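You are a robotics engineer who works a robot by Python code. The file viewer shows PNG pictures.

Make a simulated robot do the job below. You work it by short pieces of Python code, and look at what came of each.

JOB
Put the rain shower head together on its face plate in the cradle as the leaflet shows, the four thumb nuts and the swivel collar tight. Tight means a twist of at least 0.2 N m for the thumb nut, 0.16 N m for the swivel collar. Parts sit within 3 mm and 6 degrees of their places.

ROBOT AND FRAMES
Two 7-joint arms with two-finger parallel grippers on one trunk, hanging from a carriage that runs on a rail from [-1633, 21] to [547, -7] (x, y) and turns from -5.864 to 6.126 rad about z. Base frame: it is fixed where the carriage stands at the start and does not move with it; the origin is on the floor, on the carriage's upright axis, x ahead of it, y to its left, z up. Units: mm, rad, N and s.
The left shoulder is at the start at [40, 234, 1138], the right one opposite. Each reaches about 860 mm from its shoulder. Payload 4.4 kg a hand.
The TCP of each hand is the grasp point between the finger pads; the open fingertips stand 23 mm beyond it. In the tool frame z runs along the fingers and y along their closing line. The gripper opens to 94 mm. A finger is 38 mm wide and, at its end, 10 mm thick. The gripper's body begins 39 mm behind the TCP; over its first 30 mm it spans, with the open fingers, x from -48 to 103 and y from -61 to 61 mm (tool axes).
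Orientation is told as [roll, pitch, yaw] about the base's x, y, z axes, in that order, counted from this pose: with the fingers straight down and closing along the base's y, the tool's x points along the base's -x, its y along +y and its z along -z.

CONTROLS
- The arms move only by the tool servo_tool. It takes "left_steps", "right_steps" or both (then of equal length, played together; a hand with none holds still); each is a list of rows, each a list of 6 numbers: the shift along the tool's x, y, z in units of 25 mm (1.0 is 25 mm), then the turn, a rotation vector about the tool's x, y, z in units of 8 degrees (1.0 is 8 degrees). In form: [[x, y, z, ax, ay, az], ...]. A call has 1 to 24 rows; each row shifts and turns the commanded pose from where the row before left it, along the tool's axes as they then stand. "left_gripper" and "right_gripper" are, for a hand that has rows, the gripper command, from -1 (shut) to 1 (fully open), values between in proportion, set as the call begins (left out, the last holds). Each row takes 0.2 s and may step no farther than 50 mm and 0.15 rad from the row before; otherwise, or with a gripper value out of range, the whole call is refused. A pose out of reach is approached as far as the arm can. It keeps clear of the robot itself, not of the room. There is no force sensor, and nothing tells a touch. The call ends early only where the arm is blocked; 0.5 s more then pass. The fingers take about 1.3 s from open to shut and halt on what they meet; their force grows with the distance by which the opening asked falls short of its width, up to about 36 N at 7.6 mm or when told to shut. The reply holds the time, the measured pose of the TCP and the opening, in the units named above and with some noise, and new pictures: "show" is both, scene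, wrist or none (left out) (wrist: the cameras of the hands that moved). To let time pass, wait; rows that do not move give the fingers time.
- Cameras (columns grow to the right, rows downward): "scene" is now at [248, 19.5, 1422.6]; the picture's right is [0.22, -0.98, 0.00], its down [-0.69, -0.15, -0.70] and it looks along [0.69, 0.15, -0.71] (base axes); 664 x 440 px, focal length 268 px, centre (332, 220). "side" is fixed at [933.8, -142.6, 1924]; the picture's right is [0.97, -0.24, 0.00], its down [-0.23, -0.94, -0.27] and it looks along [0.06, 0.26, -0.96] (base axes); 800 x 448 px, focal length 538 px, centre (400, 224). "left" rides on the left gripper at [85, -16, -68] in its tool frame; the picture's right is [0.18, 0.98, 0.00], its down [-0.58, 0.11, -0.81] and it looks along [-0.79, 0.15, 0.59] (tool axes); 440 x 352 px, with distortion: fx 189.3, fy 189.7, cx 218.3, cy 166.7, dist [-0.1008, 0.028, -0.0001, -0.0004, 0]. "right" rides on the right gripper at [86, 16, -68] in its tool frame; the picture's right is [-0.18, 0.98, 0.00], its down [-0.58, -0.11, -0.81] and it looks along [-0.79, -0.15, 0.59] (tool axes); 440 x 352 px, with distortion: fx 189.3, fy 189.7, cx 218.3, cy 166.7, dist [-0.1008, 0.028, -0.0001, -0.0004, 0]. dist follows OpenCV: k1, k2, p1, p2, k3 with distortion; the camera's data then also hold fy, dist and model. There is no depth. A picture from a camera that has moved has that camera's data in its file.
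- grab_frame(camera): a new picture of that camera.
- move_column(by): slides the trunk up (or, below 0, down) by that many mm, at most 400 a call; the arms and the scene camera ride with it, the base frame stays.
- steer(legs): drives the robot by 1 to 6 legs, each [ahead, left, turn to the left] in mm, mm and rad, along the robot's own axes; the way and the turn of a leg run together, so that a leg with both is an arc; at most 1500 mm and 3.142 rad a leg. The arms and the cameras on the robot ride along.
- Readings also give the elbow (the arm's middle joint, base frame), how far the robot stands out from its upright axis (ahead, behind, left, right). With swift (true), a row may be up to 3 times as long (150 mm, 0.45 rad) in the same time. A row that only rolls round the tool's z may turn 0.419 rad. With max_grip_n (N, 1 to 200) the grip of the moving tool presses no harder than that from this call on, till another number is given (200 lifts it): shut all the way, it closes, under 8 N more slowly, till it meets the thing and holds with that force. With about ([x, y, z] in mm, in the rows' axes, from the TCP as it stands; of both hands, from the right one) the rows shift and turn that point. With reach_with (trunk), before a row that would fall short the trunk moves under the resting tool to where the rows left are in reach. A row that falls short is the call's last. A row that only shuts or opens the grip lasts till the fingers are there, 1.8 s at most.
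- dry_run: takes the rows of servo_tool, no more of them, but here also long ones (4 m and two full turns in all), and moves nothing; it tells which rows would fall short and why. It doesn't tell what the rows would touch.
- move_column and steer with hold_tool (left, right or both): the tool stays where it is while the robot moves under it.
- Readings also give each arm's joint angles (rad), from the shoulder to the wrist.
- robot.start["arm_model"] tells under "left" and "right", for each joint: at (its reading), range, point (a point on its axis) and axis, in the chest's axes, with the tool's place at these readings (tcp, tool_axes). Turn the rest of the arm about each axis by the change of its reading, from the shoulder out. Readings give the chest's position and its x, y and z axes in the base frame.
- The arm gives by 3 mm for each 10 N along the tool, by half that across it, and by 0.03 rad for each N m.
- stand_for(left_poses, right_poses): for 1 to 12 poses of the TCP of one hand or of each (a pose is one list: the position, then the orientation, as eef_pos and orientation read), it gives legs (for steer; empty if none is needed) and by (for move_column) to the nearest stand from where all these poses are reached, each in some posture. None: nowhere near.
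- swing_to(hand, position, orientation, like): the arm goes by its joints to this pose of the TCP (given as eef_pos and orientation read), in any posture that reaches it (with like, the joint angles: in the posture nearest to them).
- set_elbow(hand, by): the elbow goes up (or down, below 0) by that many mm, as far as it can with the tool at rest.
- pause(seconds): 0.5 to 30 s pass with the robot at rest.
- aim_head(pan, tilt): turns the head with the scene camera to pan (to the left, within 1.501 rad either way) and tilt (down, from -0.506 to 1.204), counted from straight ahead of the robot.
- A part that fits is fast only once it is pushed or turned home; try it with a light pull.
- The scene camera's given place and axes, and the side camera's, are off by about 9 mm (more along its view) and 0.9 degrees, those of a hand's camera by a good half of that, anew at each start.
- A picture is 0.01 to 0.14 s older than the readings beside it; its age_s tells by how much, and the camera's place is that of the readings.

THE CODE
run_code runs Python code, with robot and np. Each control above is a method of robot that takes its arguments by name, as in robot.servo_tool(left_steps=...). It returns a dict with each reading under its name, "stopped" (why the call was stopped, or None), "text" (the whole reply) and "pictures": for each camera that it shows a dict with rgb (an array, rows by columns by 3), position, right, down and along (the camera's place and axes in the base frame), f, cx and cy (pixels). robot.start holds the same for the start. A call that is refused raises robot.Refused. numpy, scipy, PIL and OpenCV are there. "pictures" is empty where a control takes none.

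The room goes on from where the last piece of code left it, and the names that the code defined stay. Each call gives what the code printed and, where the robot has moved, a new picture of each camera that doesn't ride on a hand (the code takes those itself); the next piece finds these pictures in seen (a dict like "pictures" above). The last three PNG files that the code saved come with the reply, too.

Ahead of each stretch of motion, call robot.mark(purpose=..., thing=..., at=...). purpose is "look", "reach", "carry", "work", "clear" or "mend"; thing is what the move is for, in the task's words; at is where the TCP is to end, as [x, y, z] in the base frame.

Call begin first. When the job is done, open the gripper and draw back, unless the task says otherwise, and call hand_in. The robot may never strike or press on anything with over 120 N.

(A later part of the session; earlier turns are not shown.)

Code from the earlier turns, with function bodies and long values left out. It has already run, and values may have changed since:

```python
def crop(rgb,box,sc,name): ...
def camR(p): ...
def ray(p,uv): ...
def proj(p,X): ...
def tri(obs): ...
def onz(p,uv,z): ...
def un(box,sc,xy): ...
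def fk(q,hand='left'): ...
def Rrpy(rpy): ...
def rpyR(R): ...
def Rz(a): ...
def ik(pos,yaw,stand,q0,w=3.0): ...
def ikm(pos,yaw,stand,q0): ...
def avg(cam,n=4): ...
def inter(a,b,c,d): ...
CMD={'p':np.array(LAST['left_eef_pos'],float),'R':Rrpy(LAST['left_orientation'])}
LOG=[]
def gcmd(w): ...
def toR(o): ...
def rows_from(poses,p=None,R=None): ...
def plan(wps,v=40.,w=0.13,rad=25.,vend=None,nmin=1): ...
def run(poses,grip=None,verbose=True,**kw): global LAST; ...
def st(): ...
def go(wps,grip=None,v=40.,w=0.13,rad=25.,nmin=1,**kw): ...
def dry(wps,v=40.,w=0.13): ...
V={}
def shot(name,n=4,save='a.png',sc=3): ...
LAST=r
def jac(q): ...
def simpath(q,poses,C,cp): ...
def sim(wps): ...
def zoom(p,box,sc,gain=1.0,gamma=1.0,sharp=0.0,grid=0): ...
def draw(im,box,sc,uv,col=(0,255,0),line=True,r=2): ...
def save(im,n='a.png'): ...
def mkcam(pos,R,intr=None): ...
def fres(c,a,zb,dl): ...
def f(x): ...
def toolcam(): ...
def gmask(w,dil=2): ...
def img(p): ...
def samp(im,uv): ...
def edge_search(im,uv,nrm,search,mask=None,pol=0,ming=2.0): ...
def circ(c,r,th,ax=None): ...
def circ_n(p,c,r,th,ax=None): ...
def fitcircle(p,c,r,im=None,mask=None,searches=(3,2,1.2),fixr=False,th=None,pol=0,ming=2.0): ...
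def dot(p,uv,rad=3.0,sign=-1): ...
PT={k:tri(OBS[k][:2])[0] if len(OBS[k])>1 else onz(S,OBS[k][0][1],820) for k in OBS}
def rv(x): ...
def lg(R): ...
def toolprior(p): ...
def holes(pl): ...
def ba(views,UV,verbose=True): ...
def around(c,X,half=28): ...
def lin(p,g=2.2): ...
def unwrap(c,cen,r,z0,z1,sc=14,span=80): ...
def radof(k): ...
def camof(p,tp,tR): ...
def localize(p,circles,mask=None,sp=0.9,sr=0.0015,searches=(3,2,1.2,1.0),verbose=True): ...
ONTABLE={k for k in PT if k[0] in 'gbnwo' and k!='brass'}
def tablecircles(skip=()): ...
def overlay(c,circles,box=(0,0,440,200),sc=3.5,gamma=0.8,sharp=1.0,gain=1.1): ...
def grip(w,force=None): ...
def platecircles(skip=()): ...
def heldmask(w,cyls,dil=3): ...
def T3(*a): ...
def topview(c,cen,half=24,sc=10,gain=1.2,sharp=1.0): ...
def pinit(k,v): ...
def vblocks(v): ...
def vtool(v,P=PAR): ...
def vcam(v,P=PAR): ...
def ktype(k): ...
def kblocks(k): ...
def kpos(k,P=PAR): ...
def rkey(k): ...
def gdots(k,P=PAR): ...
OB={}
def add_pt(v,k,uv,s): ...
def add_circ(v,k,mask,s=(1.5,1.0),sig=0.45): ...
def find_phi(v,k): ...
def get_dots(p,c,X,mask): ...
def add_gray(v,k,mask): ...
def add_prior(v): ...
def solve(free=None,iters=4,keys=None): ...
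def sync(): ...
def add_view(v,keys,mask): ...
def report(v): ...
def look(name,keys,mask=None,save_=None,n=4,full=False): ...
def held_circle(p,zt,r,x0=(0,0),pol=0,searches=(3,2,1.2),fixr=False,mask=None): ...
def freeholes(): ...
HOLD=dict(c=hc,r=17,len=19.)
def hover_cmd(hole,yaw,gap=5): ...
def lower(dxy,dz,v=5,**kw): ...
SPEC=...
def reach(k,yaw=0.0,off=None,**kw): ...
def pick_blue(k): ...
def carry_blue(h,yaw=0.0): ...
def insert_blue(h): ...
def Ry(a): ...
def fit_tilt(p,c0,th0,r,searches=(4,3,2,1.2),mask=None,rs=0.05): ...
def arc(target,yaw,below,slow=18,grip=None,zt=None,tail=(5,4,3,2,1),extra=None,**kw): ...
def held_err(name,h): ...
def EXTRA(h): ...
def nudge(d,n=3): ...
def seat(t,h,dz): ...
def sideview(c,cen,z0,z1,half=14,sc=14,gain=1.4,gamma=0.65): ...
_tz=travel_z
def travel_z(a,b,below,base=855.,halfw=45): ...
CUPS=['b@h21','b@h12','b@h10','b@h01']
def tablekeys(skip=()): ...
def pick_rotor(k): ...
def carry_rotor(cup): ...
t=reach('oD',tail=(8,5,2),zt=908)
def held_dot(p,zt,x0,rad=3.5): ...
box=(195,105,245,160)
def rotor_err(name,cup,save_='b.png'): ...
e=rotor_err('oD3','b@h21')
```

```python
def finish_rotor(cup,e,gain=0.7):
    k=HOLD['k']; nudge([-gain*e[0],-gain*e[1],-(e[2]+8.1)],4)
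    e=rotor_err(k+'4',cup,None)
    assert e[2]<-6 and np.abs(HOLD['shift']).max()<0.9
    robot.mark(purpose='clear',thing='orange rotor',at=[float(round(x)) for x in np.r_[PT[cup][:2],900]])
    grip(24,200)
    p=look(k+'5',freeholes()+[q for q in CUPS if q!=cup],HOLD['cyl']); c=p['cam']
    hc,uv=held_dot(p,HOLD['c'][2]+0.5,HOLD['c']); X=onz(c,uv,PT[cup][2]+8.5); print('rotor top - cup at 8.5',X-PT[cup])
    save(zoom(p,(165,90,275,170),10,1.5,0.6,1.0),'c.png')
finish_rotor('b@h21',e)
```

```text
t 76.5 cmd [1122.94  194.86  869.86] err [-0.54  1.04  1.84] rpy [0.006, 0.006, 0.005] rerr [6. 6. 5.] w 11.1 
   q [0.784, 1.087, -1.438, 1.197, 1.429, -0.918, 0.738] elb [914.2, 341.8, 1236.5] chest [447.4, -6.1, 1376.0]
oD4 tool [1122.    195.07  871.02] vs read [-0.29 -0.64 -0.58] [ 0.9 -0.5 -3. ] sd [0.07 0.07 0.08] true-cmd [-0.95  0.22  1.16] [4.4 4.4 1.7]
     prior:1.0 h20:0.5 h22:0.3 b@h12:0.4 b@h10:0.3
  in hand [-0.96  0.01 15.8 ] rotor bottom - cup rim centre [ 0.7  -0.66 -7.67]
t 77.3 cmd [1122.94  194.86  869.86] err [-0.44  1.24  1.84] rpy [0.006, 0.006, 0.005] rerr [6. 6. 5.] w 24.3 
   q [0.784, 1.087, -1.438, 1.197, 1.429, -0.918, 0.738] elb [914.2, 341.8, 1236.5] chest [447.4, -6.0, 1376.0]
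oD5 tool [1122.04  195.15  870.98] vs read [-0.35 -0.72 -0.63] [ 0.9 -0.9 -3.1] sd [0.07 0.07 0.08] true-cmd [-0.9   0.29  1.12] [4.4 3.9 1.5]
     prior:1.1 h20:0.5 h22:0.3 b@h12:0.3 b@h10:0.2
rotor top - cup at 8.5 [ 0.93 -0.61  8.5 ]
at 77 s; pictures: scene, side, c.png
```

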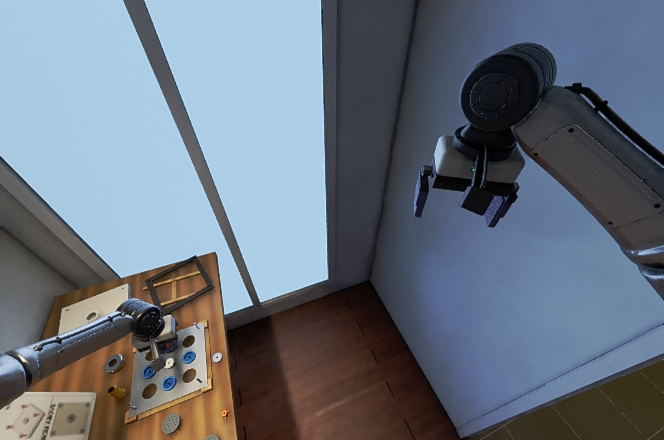

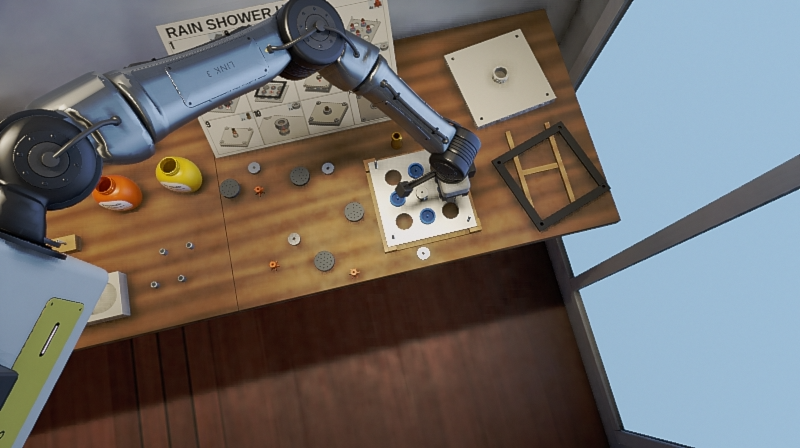

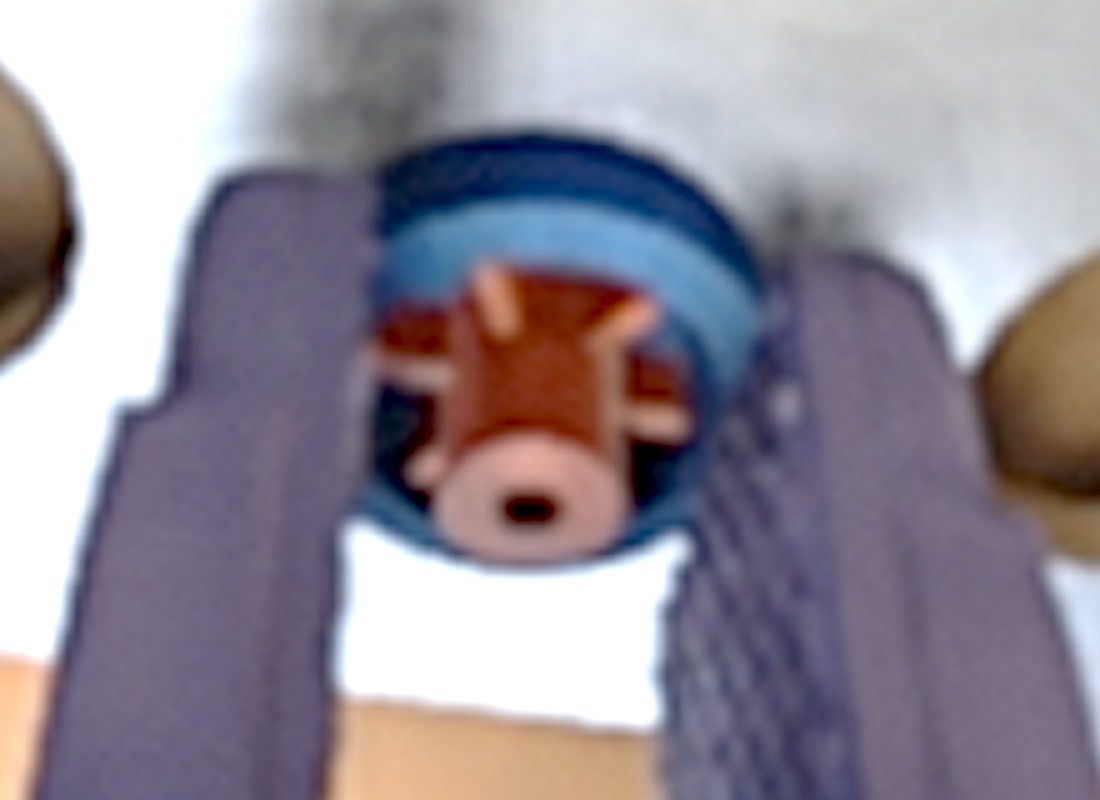

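```python
CMD['R']=rv([0.0048,0.0048,0.0042])@CMD['R']; CMD['p']=CMD['p']+[-1.3,0.55,1.1]
OFF_T=np.zeros(3); OFF_P=np.zeros(3)
def pick_rotor(k):
    s=SPEC['o']; grip(0,15); ONTABLE.discard(k); p0=V[k+'0']
    t0=p0['tR'].T@(PT[k]-p0['tp']); hc,_=held_dot(p0,t0[2],t0); hc[1]=0; print('  in hand',hc); assert abs(LAST['left_grip_width']-11)<2
    HOLD.clear(); HOLD.update(c=hc,k=k,**s); HOLD['cyl']=[(hc[0],hc[1],hc[2],hc[2]+17,6),(hc[0],hc[1],hc[2]+11,hc[2]+17,11.5)]
def carry_rotor(cup):
    robot.mark(purpose='carry',thing='orange rotor',at=[float(round(x)) for x in np.r_[PT[cup][:2],872]])
    arc(hover_cmd(PT[cup],0.0,7.0),0.0,35,tail=(5,3,1.5))
    e=rotor_err(HOLD['k']+'2',cup); HOLD['c']=np.r_[HOLD['hc'][0],0,HOLD['c'][2]]; return e
t=reach('oC',tail=(8,5,2)); assert np.abs(t[:2]).max()<2.5
pick_rotor('oC'); e=carry_rotor('b@h12')
```

```text
t 80.7 cmd [893.72  68.7  853.9 ] err [-1.32 -0.2   0.2 ] rpy [-0.004, -0.001, -0.007] rerr [-4. -1. -7.] w 23.0 
   q [0.641, 1.026, -1.538, 1.874, 0.805, -1.03, 1.658] elb [896.4, 342.8, 1201.0] chest [447.5, -6.2, 1378.3]
oC0 tool [893.11  69.68 854.53] vs read [-0.17  0.77  0.44] [-0.2  0.9 -0.7] sd [0.25 0.25 0.23] true-cmd [-0.62  0.98  0.63] [-4.4 -1.1 -6.5]
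     prior:0.6 gC:0.6 gD:0.4 oC:0.4
part in tool [-0.57 -0.9  17.54]
t 81.9 cmd [893.72  68.7  853.9 ] err [-1.42 -0.1   0.3 ] rpy [-0.004, -0.001, -0.007] rerr [-4. -1. -7.] w 11.3 
   q [0.641, 1.028, -1.538, 1.876, 0.805, -1.03, 1.658] elb [896.4, 342.8, 1201.0] chest [447.5, -6.2, 1378.3]
  in hand [-0.49  0.   17.54]
t 84.7 cmd [1068.81  144.35  887.49] err [ 0.49  2.25 -0.09] rpy [-0.004, -0.001, -0.007] rerr [-4. -1. -7.] w 11.3 
   q [0.805, 1.129, -1.482, 1.48, 1.267, -0.944, 1.031] elb [911.0, 351.2, 1246.7] chest [446.6, -5.9, 1376.2]
oC2 tool [1068.43  145.54  887.28] vs read [-0.38 -0.75 -0.01] [ 1.7  0.  -1.3] sd [0.08 0.08 0.09] true-cmd [-0.39  1.19 -0.2 ] [-1.8 -1.3 -7.9]
     prior:0.7 h00:0.4 h02:0.3 h20:0.4 nD:0.2 b@h10:0.2 b@h01:0.3
  in hand [-0.43 -0.15 17.54] rotor bottom - cup rim centre [-0.41  1.13  6.8 ]
at 85 s; pictures: scene, side, a.png, b.png
```

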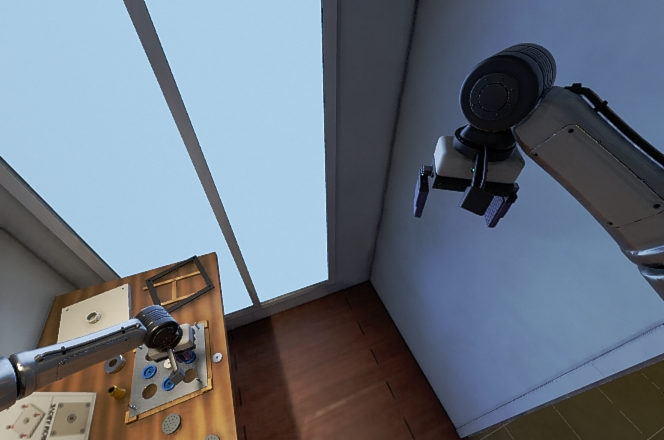

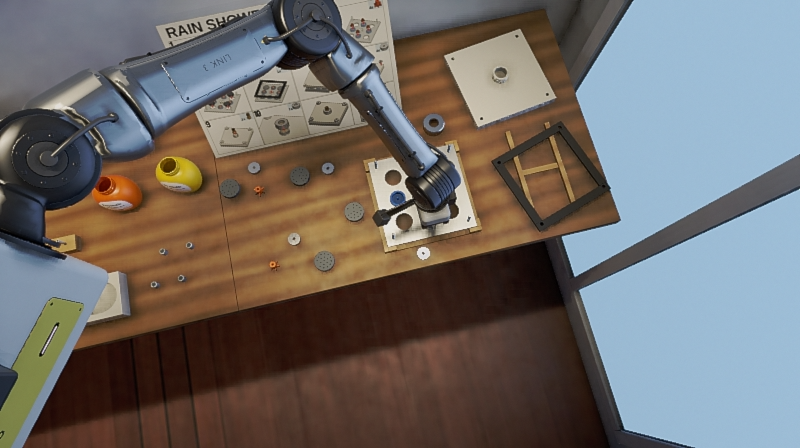

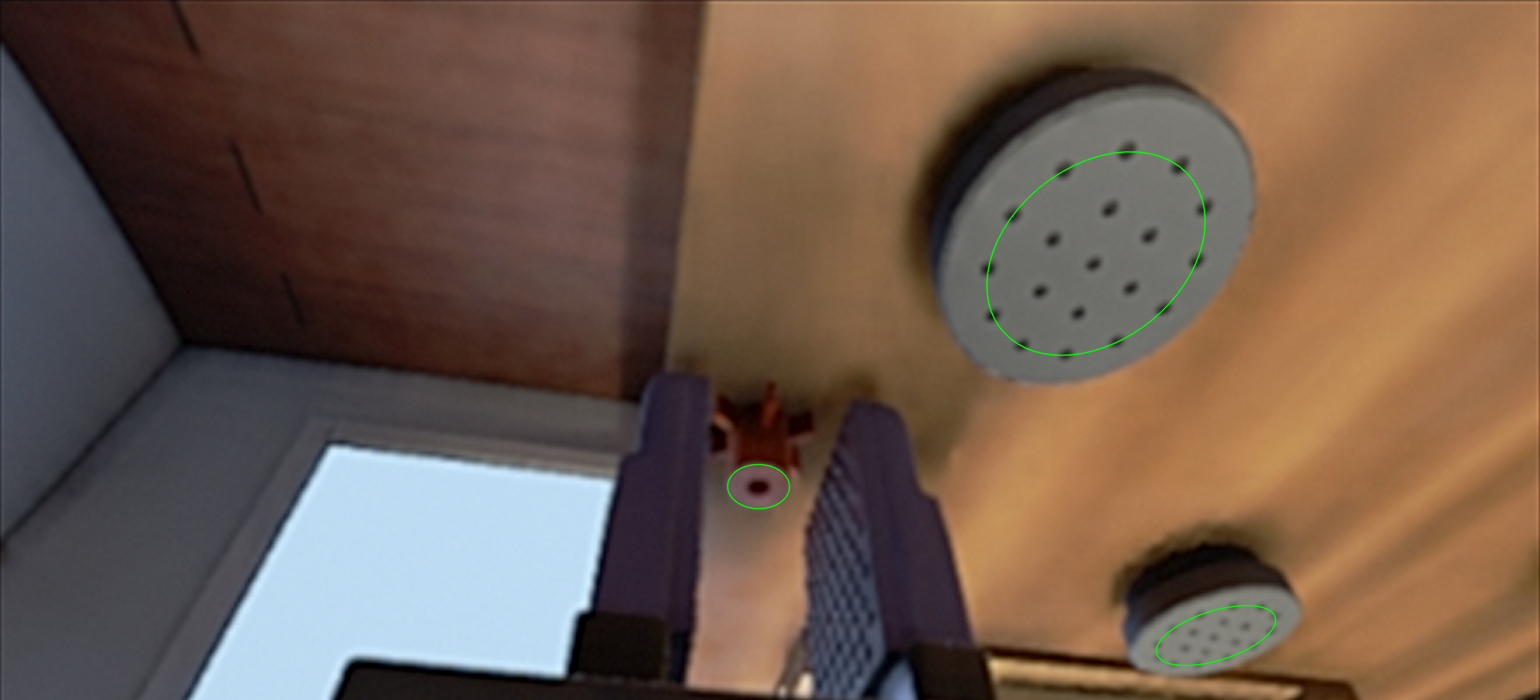

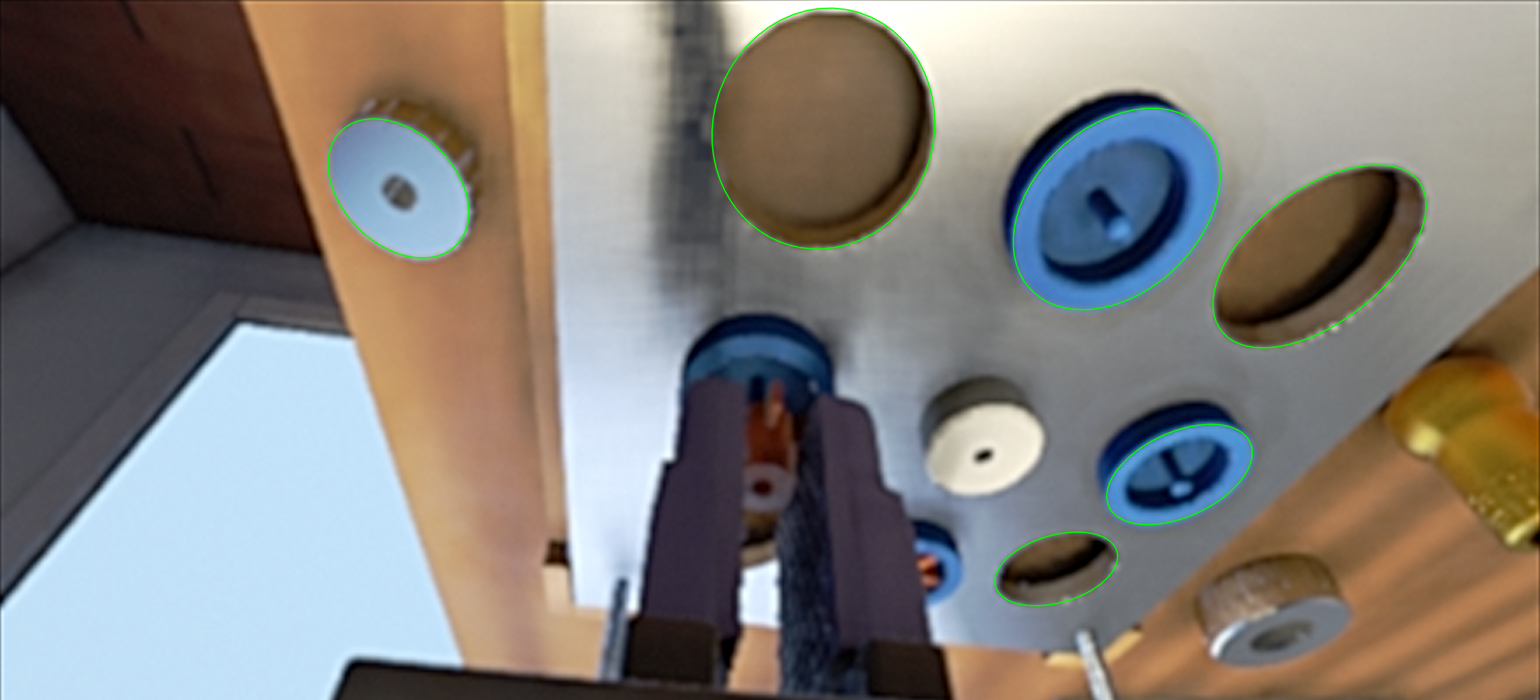

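```python
def finish_rotor(cup,e,gain=0.75):
    k=HOLD['k']; assert np.abs(e[:2]).max()<2.2; a=CMD['p'].copy(); dz=e[2]+8.0
    run([(a+[-gain*e[0],-gain*e[1],-z],CMD['R'].copy()) for z in(1.0,3.5,7,10.5,dz-1.2,dz)])
    e=rotor_err(k+'4',cup,None)
    assert e[2]<-6 and np.abs(HOLD['shift']).max()<0.9
    robot.mark(purpose='clear',thing='orange rotor',at=[float(round(x)) for x in np.r_[PT[cup][:2],900]])
    grip(24,200)
    p=look(k+'5',freeholes()+[q for q in CUPS if q!=cup]+['nD'],HOLD['cyl']); c=p['cam']
    hc,uv=held_dot(p,HOLD['c'][2]+0.5,HOLD['c']); X=onz(c,uv,PT[cup][2]+9); print('rotor top - cup at 9',X-PT[cup])
    save(zoom(p,(165,90,275,170),8,1.5,0.6,1.0),'c.png')
finish_rotor('b@h12',e)
OFF_P=np.array([-0.2,0.6,0.]); OFF_T=np.array([-0.3,0.5,0.4])
t=reach('oA',tail=(8,5,2)); assert np.abs(t[:2]).max()<2.5
pick_rotor('oA'); e=carry_rotor('b@h10')
```

```text
t 86.1 cmd [1069.12  143.5   872.69] err [-0.72  1.5  -0.69] rpy [-0.004, -0.001, -0.007] rerr [-4. -1. -7.] w 11.3 
   q [0.787, 1.101, -1.482, 1.435, 1.267, -0.922, 1.018] elb [913.1, 349.4, 1239.8] chest [446.6, -5.9, 1376.2]
oC4 tool [1069.41  144.91  872.8 ] vs read [ 0.66 -0.23 -0.02] [ 1.5 -0.6 -0.4] sd [0.06 0.07 0.08] true-cmd [0.29 1.41 0.11] [-2.8 -1.8 -7.4]
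     prior:0.6 h00:0.4 h02:0.4 h20:0.4 nD:0.4 b@h10:0.3 b@h01:0.2
  in hand [-0.48 -0.13 17.54] rotor bottom - cup rim centre [ 0.65  0.46 -7.68]
t 86.9 cmd [1069.12  143.5   872.69] err [-0.92  1.   -0.69] rpy [-0.004, -0.001, -0.007] rerr [-4. -1. -7.] w 24.2 
   q [0.787, 1.1, -1.482, 1.435, 1.267, -0.922, 1.019] elb [913.1, 349.4, 1239.8] chest [446.6, -5.9, 1376.2]
oC5 tool [1069.21  144.34  872.69] vs read [ 0.65 -0.29 -0.1 ] [ 1.6 -0.5 -0.2] sd [0.06 0.07 0.08] true-cmd [ 0.09  0.84 -0.01] [-2.8 -1.8 -7.2]
     prior:0.6 h00:0.4 h02:0.3 h20:0.6 b@h10:0.3 b@h01:0.2 nD:0.3
rotor top - cup at 9 [ 0.01 -0.68  9.  ]
t 90.4 cmd [736.32 291.9  853.5 ] err [-0.22  0.8  -1.6 ] rpy [-0.008, -0.006, -0.005] rerr [-8. -6. -5.] w 23.5 
   q [0.248, 1.398, -1.765, 2.105, 0.075, -0.7, 2.145] elb [835.0, 452.5, 1285.1] chest [446.6, -5.9, 1375.9]
oA0 tool [735.81 293.49 852.45] vs read [0.09 0.98 0.03] [ 0.5 -0.3 -0.2] sd [0.25 0.27 0.19] true-cmd [-0.51  1.58 -1.05] [-9.1 -5.7 -5.8]
     prior:0.5 gA:0.5 nA:0.4 nC:0.2 oA:0.4
part in tool [-0.07 -1.   15.51]
t 91.5 cmd [736.32 291.9  853.5 ] err [ 0.08  0.8  -1.5 ] rpy [-0.008, -0.006, -0.005] rerr [-8. -6. -5.] w 11.1 
   q [0.248, 1.398, -1.765, 2.105, 0.075, -0.7, 2.145] elb [835.0, 452.5, 1285.1] chest [446.7, -5.9, 1375.9]
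  in hand [ 0.03  0.   15.51]
t 94.9 cmd [1070.9   247.77  885.48] err [-1.    2.03  0.02] rpy [-0.008, -0.004, -0.005] rerr [-8. -4. -5.] w 11.0 
   q [0.639, 1.271, -1.386, 1.429, 1.379, -0.826, 0.803] elb [884.6, 400.8, 1271.0] chest [447.6, -5.9, 1378.7]
oA2 tool [1070.25  248.82  885.25] vs read [ 0.21 -0.06  0.17] [ 1.3 -0.7 -0.6] sd [0.1  0.08 0.15] true-cmd [-0.65  1.05 -0.23] [-7.7 -5.7 -5.8]
     prior:0.5 h00:0.4 h02:0.5 h22:0.2 b@h21:0.9 b@h12:0.8 b@h01:0.5
  in hand [ 0.66 -0.54 15.51] rotor bottom - cup rim centre [-0.89  0.2   6.77]
at 95 s; pictures: scene, side, c.png, a.png, b.png
```

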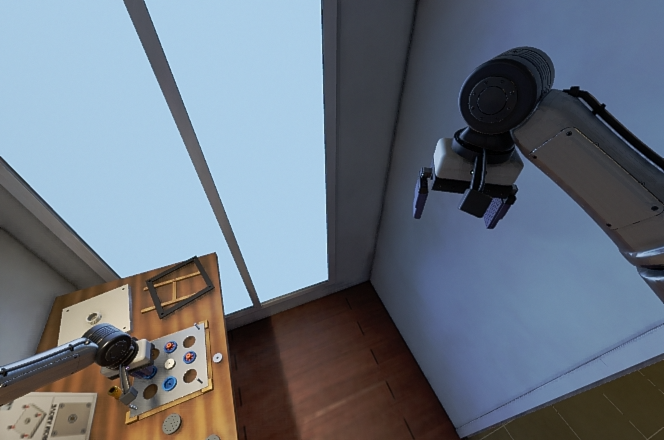

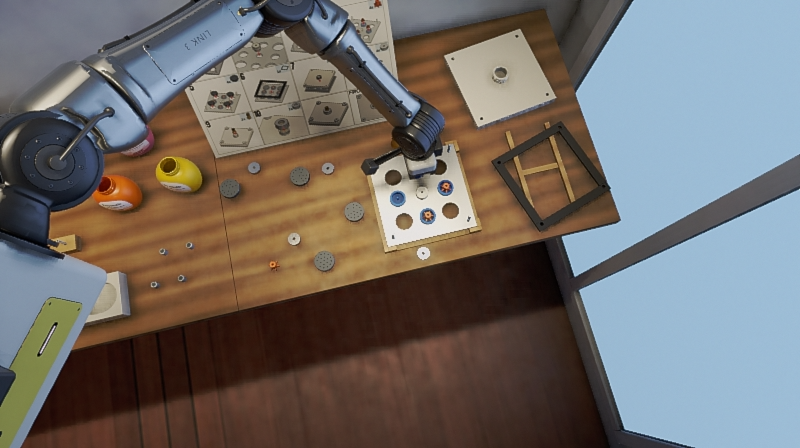

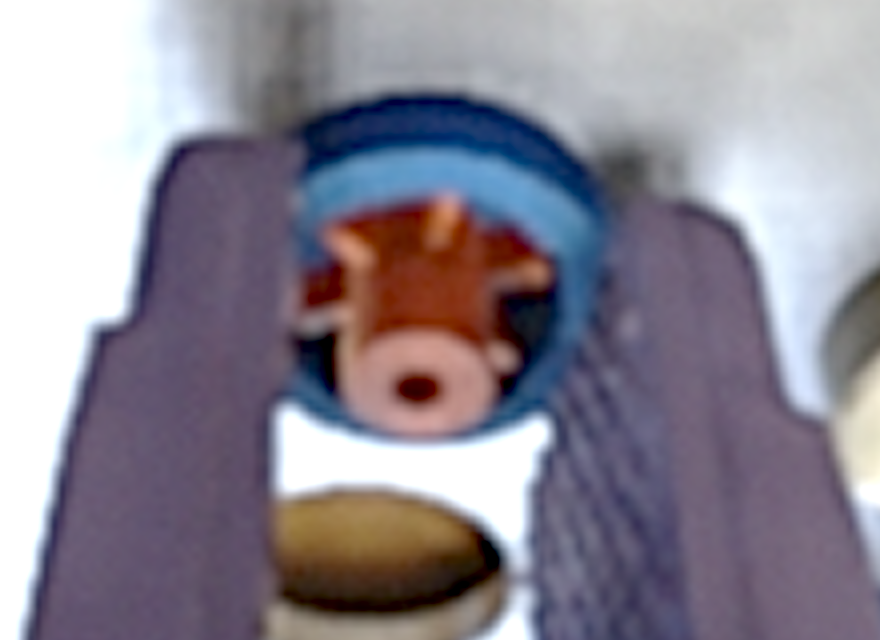

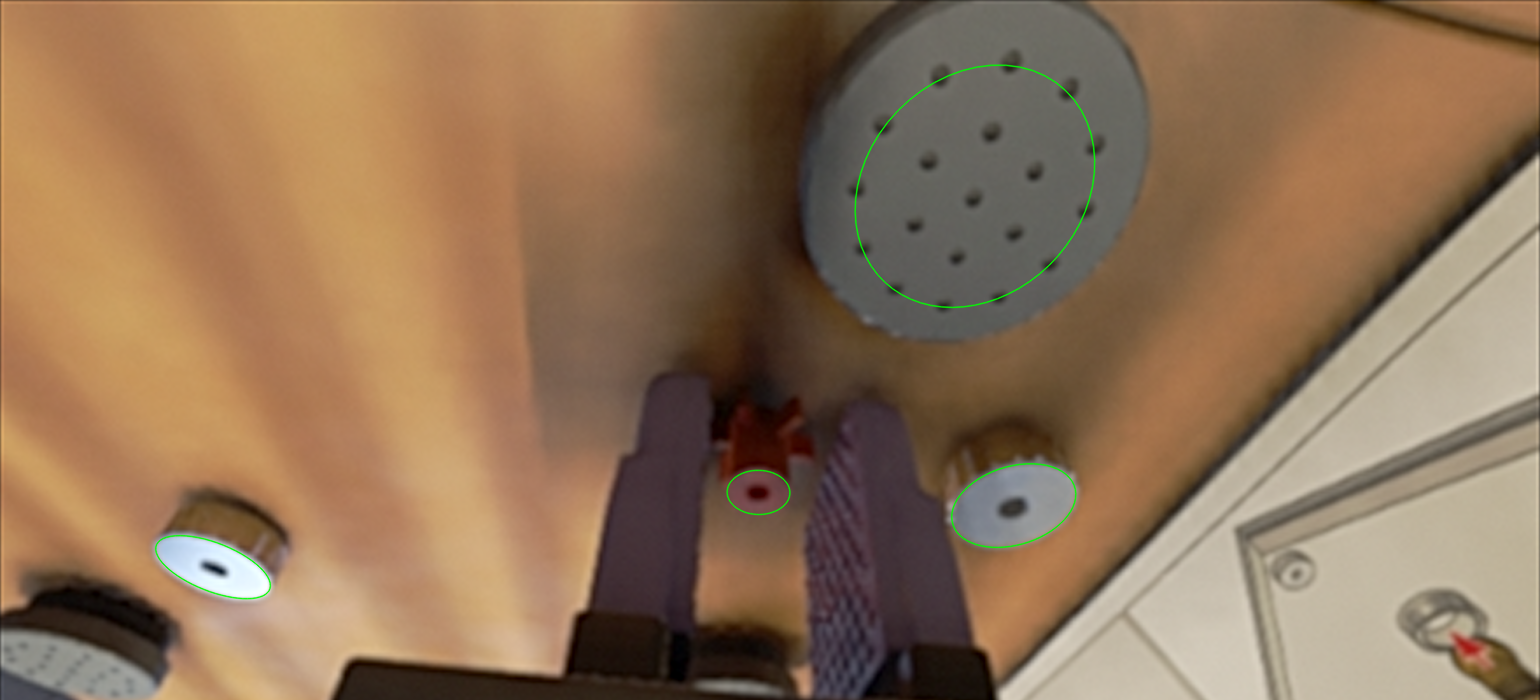

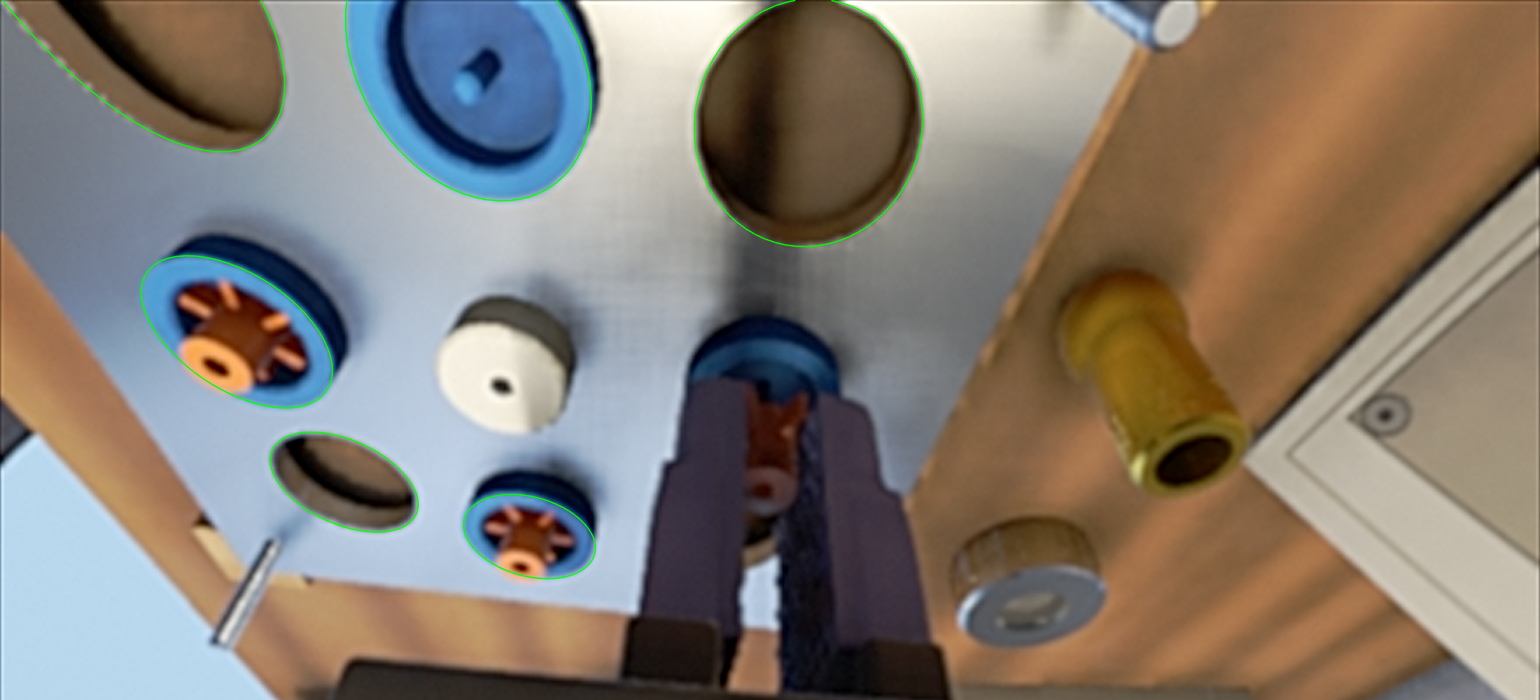

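```python
for k_ in [k for k in OB if k!='glob' and k[0] in('oA2',) and k[1] in('b@h21','b@h12')]: OB.pop(k_)
CUPS=['b@h10','b@h01']
finish_rotor('b@h10',np.array([-0.55,0.2,e[2]]),gain=0.6)
CUPS=['b@h01']
CMD['R']=rv([-0.0048,-0.004,-0.004])@CMD['R']
OFF_P=np.array([-0.3,0.8,0.]); OFF_T=np.array([-0.4,1.0,0.])
t=reach('oB',tail=(8,5,2)); assert np.abs(t[:2]).max()<2.5
pick_rotor('oB'); e=carry_rotor('b@h01')
```

```text
t 96.6 cmd [1071.23  247.65  870.72] err [ 0.27  1.55 -0.52] rpy [-0.008, -0.006, -0.005] rerr [-8. -6. -5.] w 11.0 
   q [0.623, 1.239, -1.388, 1.384, 1.382, -0.806, 0.787] elb [886.5, 394.1, 1259.3] chest [447.8, -5.9, 1378.8]
oA4 tool [1071.29  248.46  870.46] vs read [ 0.34 -0.99  0.42] [-0.2 -0.2 -0.5] sd [0.08 0.07 0.16] true-cmd [ 0.06  0.81 -0.26] [-8.5 -6.8 -6.6]
     prior:0.6 h00:0.3 h22:0.2 b@h01:0.4
  in hand [ 0.65 -0.18 15.51] rotor bottom - cup rim centre [ 0.19 -0.18 -8.03]
t 97.4 cmd [1071.23  247.65  870.72] err [ 0.17  1.65 -0.52] rpy [-0.008, -0.006, -0.005] rerr [-8. -6. -5.] w 23.8 
   q [0.625, 1.239, -1.388, 1.382, 1.382, -0.806, 0.787] elb [886.5, 394.1, 1259.3] chest [447.6, -5.9, 1378.7]
oA5 tool [1071.25  248.55  870.38] vs read [ 0.35 -0.96  0.38] [-0.4  0.1 -0.5] sd [0.08 0.06 0.12] true-cmd [ 0.03  0.9  -0.34] [-8.6 -6.5 -6.6]
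     prior:0.6 h00:0.3 h20:0.3 h22:0.2 b@h01:0.4
rotor top - cup at 9 [ 0.02 -0.21  9.  ]
t 100.7 cmd [737.29 123.75 853.9 ] err [ 0.61 -0.05 -0.2 ] rpy [-0.001, -0.003, 0.003] rerr [-1. -3.  3.] w 23.8 
   q [0.319, 1.07, -1.557, 2.173, 0.365, -1.131, 2.009] elb [844.4, 383.2, 1178.7] chest [447.2, -6.6, 1378.1]
oB0 tool [737.74 123.81 854.51] vs read [ 0.25 -0.11  0.11] [ 0.  0. -0.] sd [0.57 0.3  0.58] true-cmd [0.45 0.05 0.61] [-1.3 -3.9  2.9]
     prior:0.2 oB:0.3
part in tool [ 0.9   0.98 17.63]
t 102.2 cmd [737.29 123.75 853.9 ] err [ 0.91 -0.15 -0.2 ] rpy [0.0, 0.005, 0.003] rerr [-0.  5.  3.] w 11.1 
   q [0.321, 1.07, -1.555, 2.171, 0.375, -1.131, 2.004] elb [843.0, 384.2, 1179.6] chest [447.2, -6.6, 1378.1]
  in hand [ 1.03  0.   17.63]
t 105.3 cmd [1019.83  196.21  887.53] err [0.37 0.19 1.37] rpy [0.0, 0.005, 0.003] rerr [-0.  5.  3.] w 11.1 
   q [0.627, 1.26, -1.395, 1.635, 1.189, -0.88, 1.093] elb [885.1, 400.7, 1265.0] chest [447.6, -6.2, 1379.1]
oB2 tool [1020.58  197.18  887.69] vs read [ 0.56  0.27 -1.16] [0.7 0.  0.2] sd [0.11 0.11 0.13] true-cmd [0.76 0.97 0.17] [0.5 3.6 2. ]
     prior:0.7 h00:0.3 h02:0.2 h22:0.2 nD:0.3
  in hand [ 1.35 -0.25 17.63] rotor bottom - cup rim centre [0.61 0.18 7.17]
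at 105 s; pictures: scene, side, c.png, a.png, b.png
```

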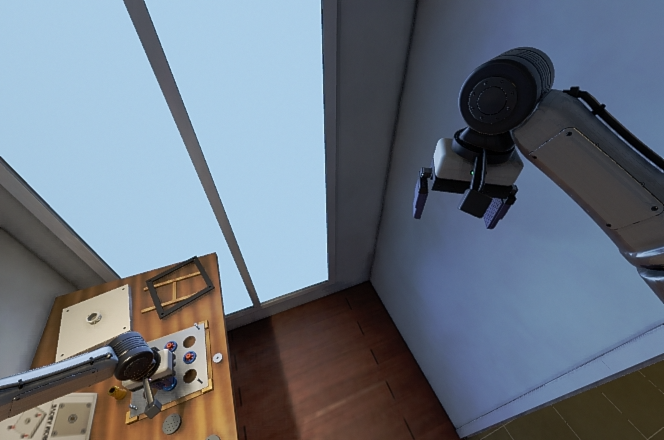

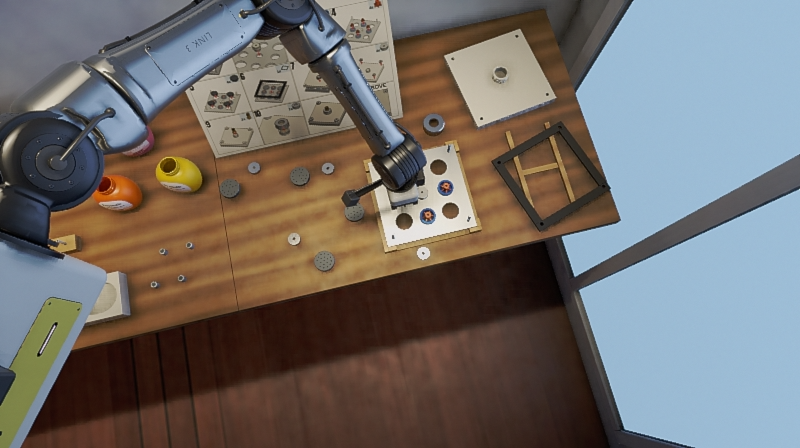

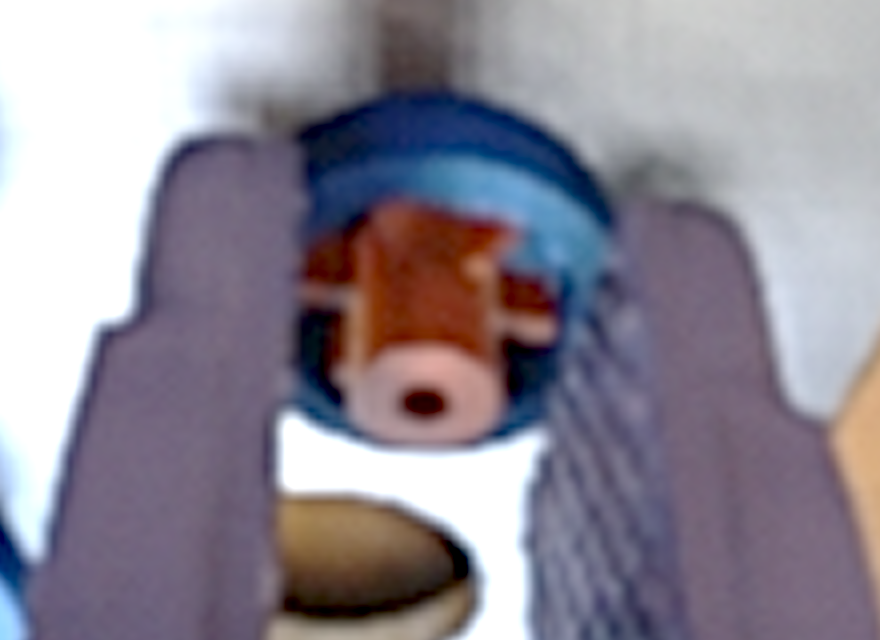

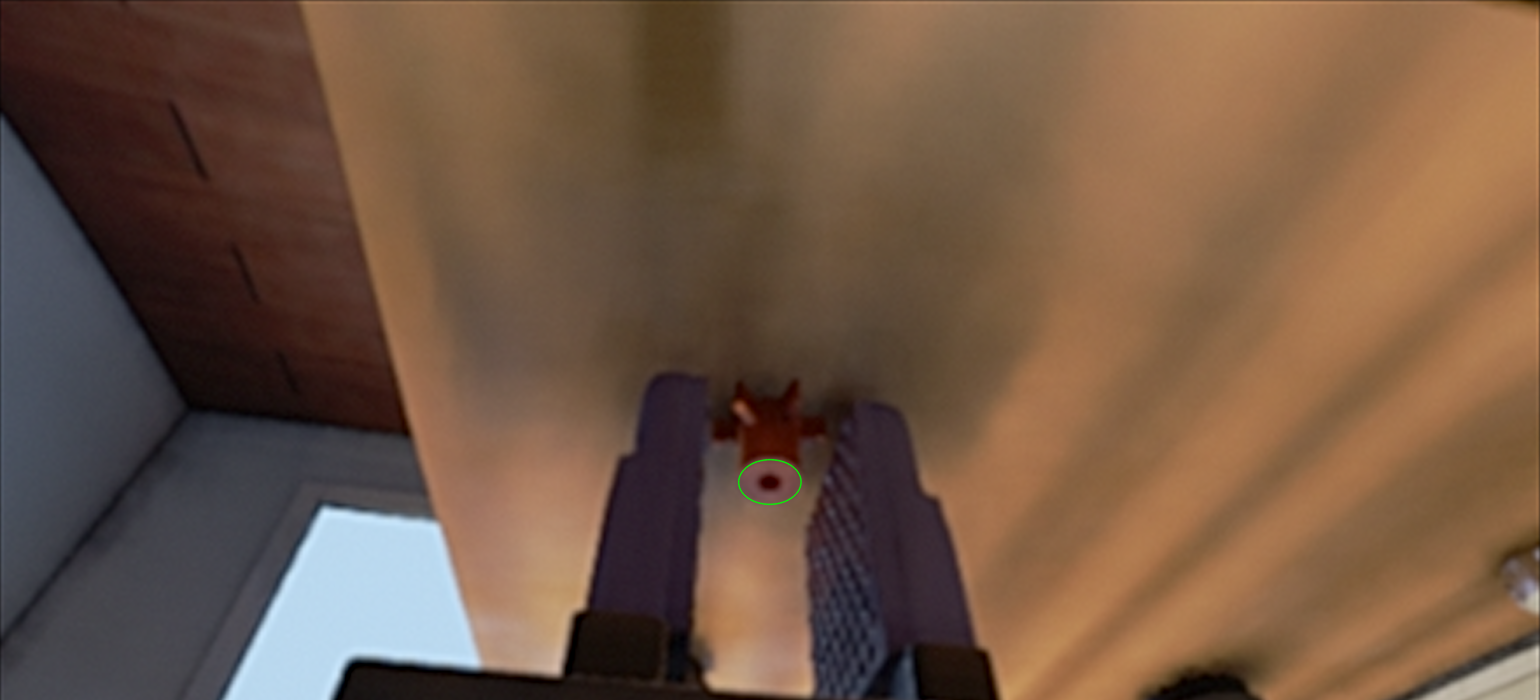

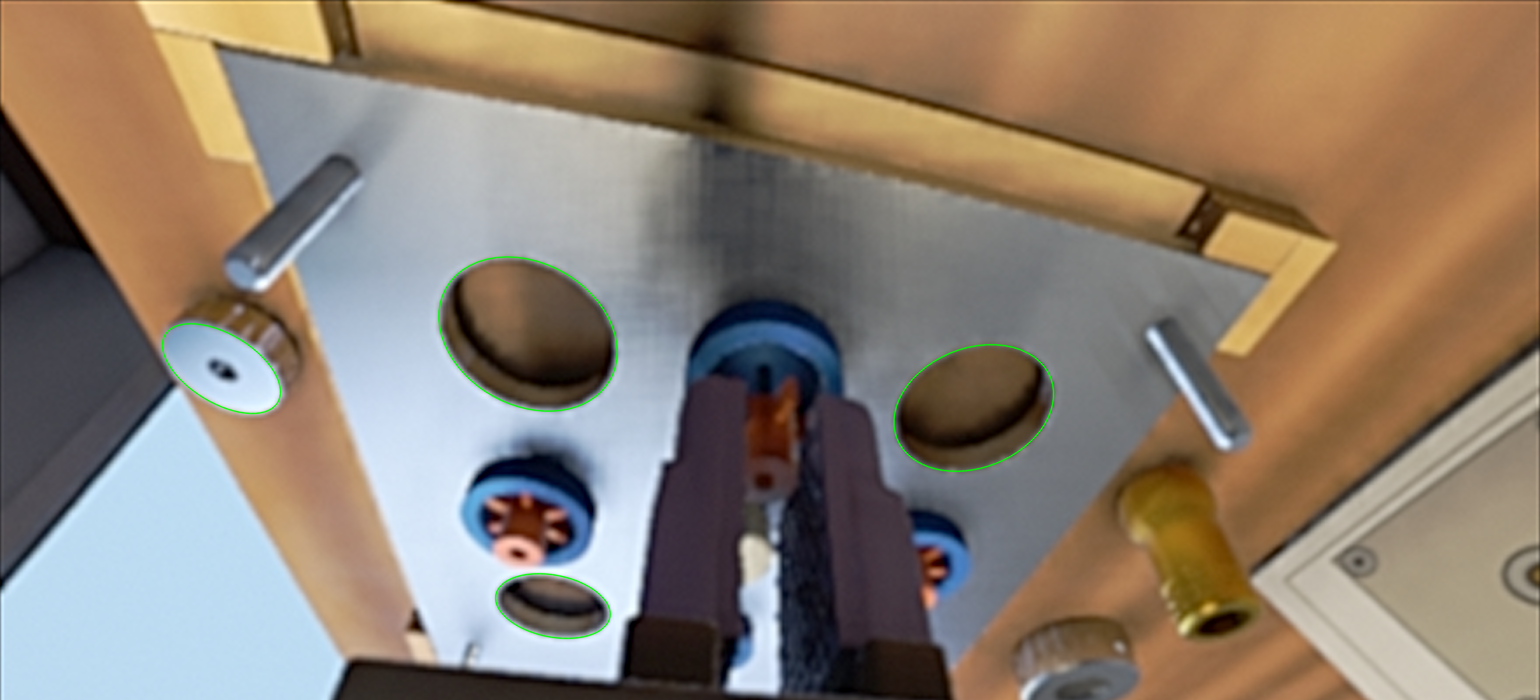

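```python
finish_rotor('b@h01',e,gain=0.9)
c=vcam('left0'); box=(200,5,280,90); z=zoom(c,box,10)
th=np.linspace(0,6.283,60)
for zz,r_ in((919,19),(905,19),(895,32),(880,43),(862,46),(840,40)): draw(z,box,10,proj(c,circ([587,352,zz],r_,th)))
c2=vcam('scene0'); box2=(205,235,255,292); z2=zoom(c2,box2,15)
for zz,r_ in((919,19),(905,19),(895,32),(880,43),(862,46),(840,40)): draw(z2,box2,15,proj(c2,circ([587,352,zz],r_,th)))
save(np.hstack([z,z2[:850]]),'a.png')
save(np.hstack([sideview(vcam('bB0'),PT['gA'],806,848,half=24,sc=12),sideview(vcam('w0'),PT['gD'],806,848,half=24,sc=12)]),'b.png')
```

```text
t 106.8 cmd [1019.28  196.04  872.36] err [ 0.42  1.76 -0.96] rpy [0.0, 0.005, 0.003] rerr [-0.  5.  3.] w 11.1 
   q [0.611, 1.232, -1.398, 1.599, 1.182, -0.857, 1.089] elb [884.0, 391.5, 1258.2] chest [447.7, -6.2, 1379.1]
oB4 tool [1019.68  197.01  872.79] vs read [-0.09 -0.58  1.01] [ 0.3  0.1 -0.7] sd [0.13 0.09 0.13] true-cmd [0.41 0.97 0.43] [0.1 3.4 2. ]
     prior:0.6 h00:0.4 h02:0.3 h22:0.3 nD:0.2
  in hand [ 1.21 -0.12 17.63] rotor bottom - cup rim centre [-0.14  0.   -7.74]
t 107.6 cmd [1019.28  196.04  872.36] err [ 0.42  1.66 -1.16] rpy [0.0, 0.005, 0.003] rerr [-0.  5.  3.] w 24.3 
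   q [0.611, 1.232, -1.398, 1.599, 1.182, -0.857, 1.089] elb [884.0, 391.5, 1258.2] chest [447.6, -6.2, 1379.1]
oB5 tool [1019.63  196.89  872.66] vs read [-0.1  -0.59  1.03] [ 0.1 -0.2 -0.5] sd [0.15 0.1  0.15] true-cmd [0.35 0.85 0.3 ] [-0.1  3.2  2.2]
     prior:0.6 h00:0.3 h02:0.3 nD:0.2
rotor top - cup at 9 [-0.16 -0.1   9.  ]
at 108 s; pictures: scene, side, c.png, a.png, b.png
```

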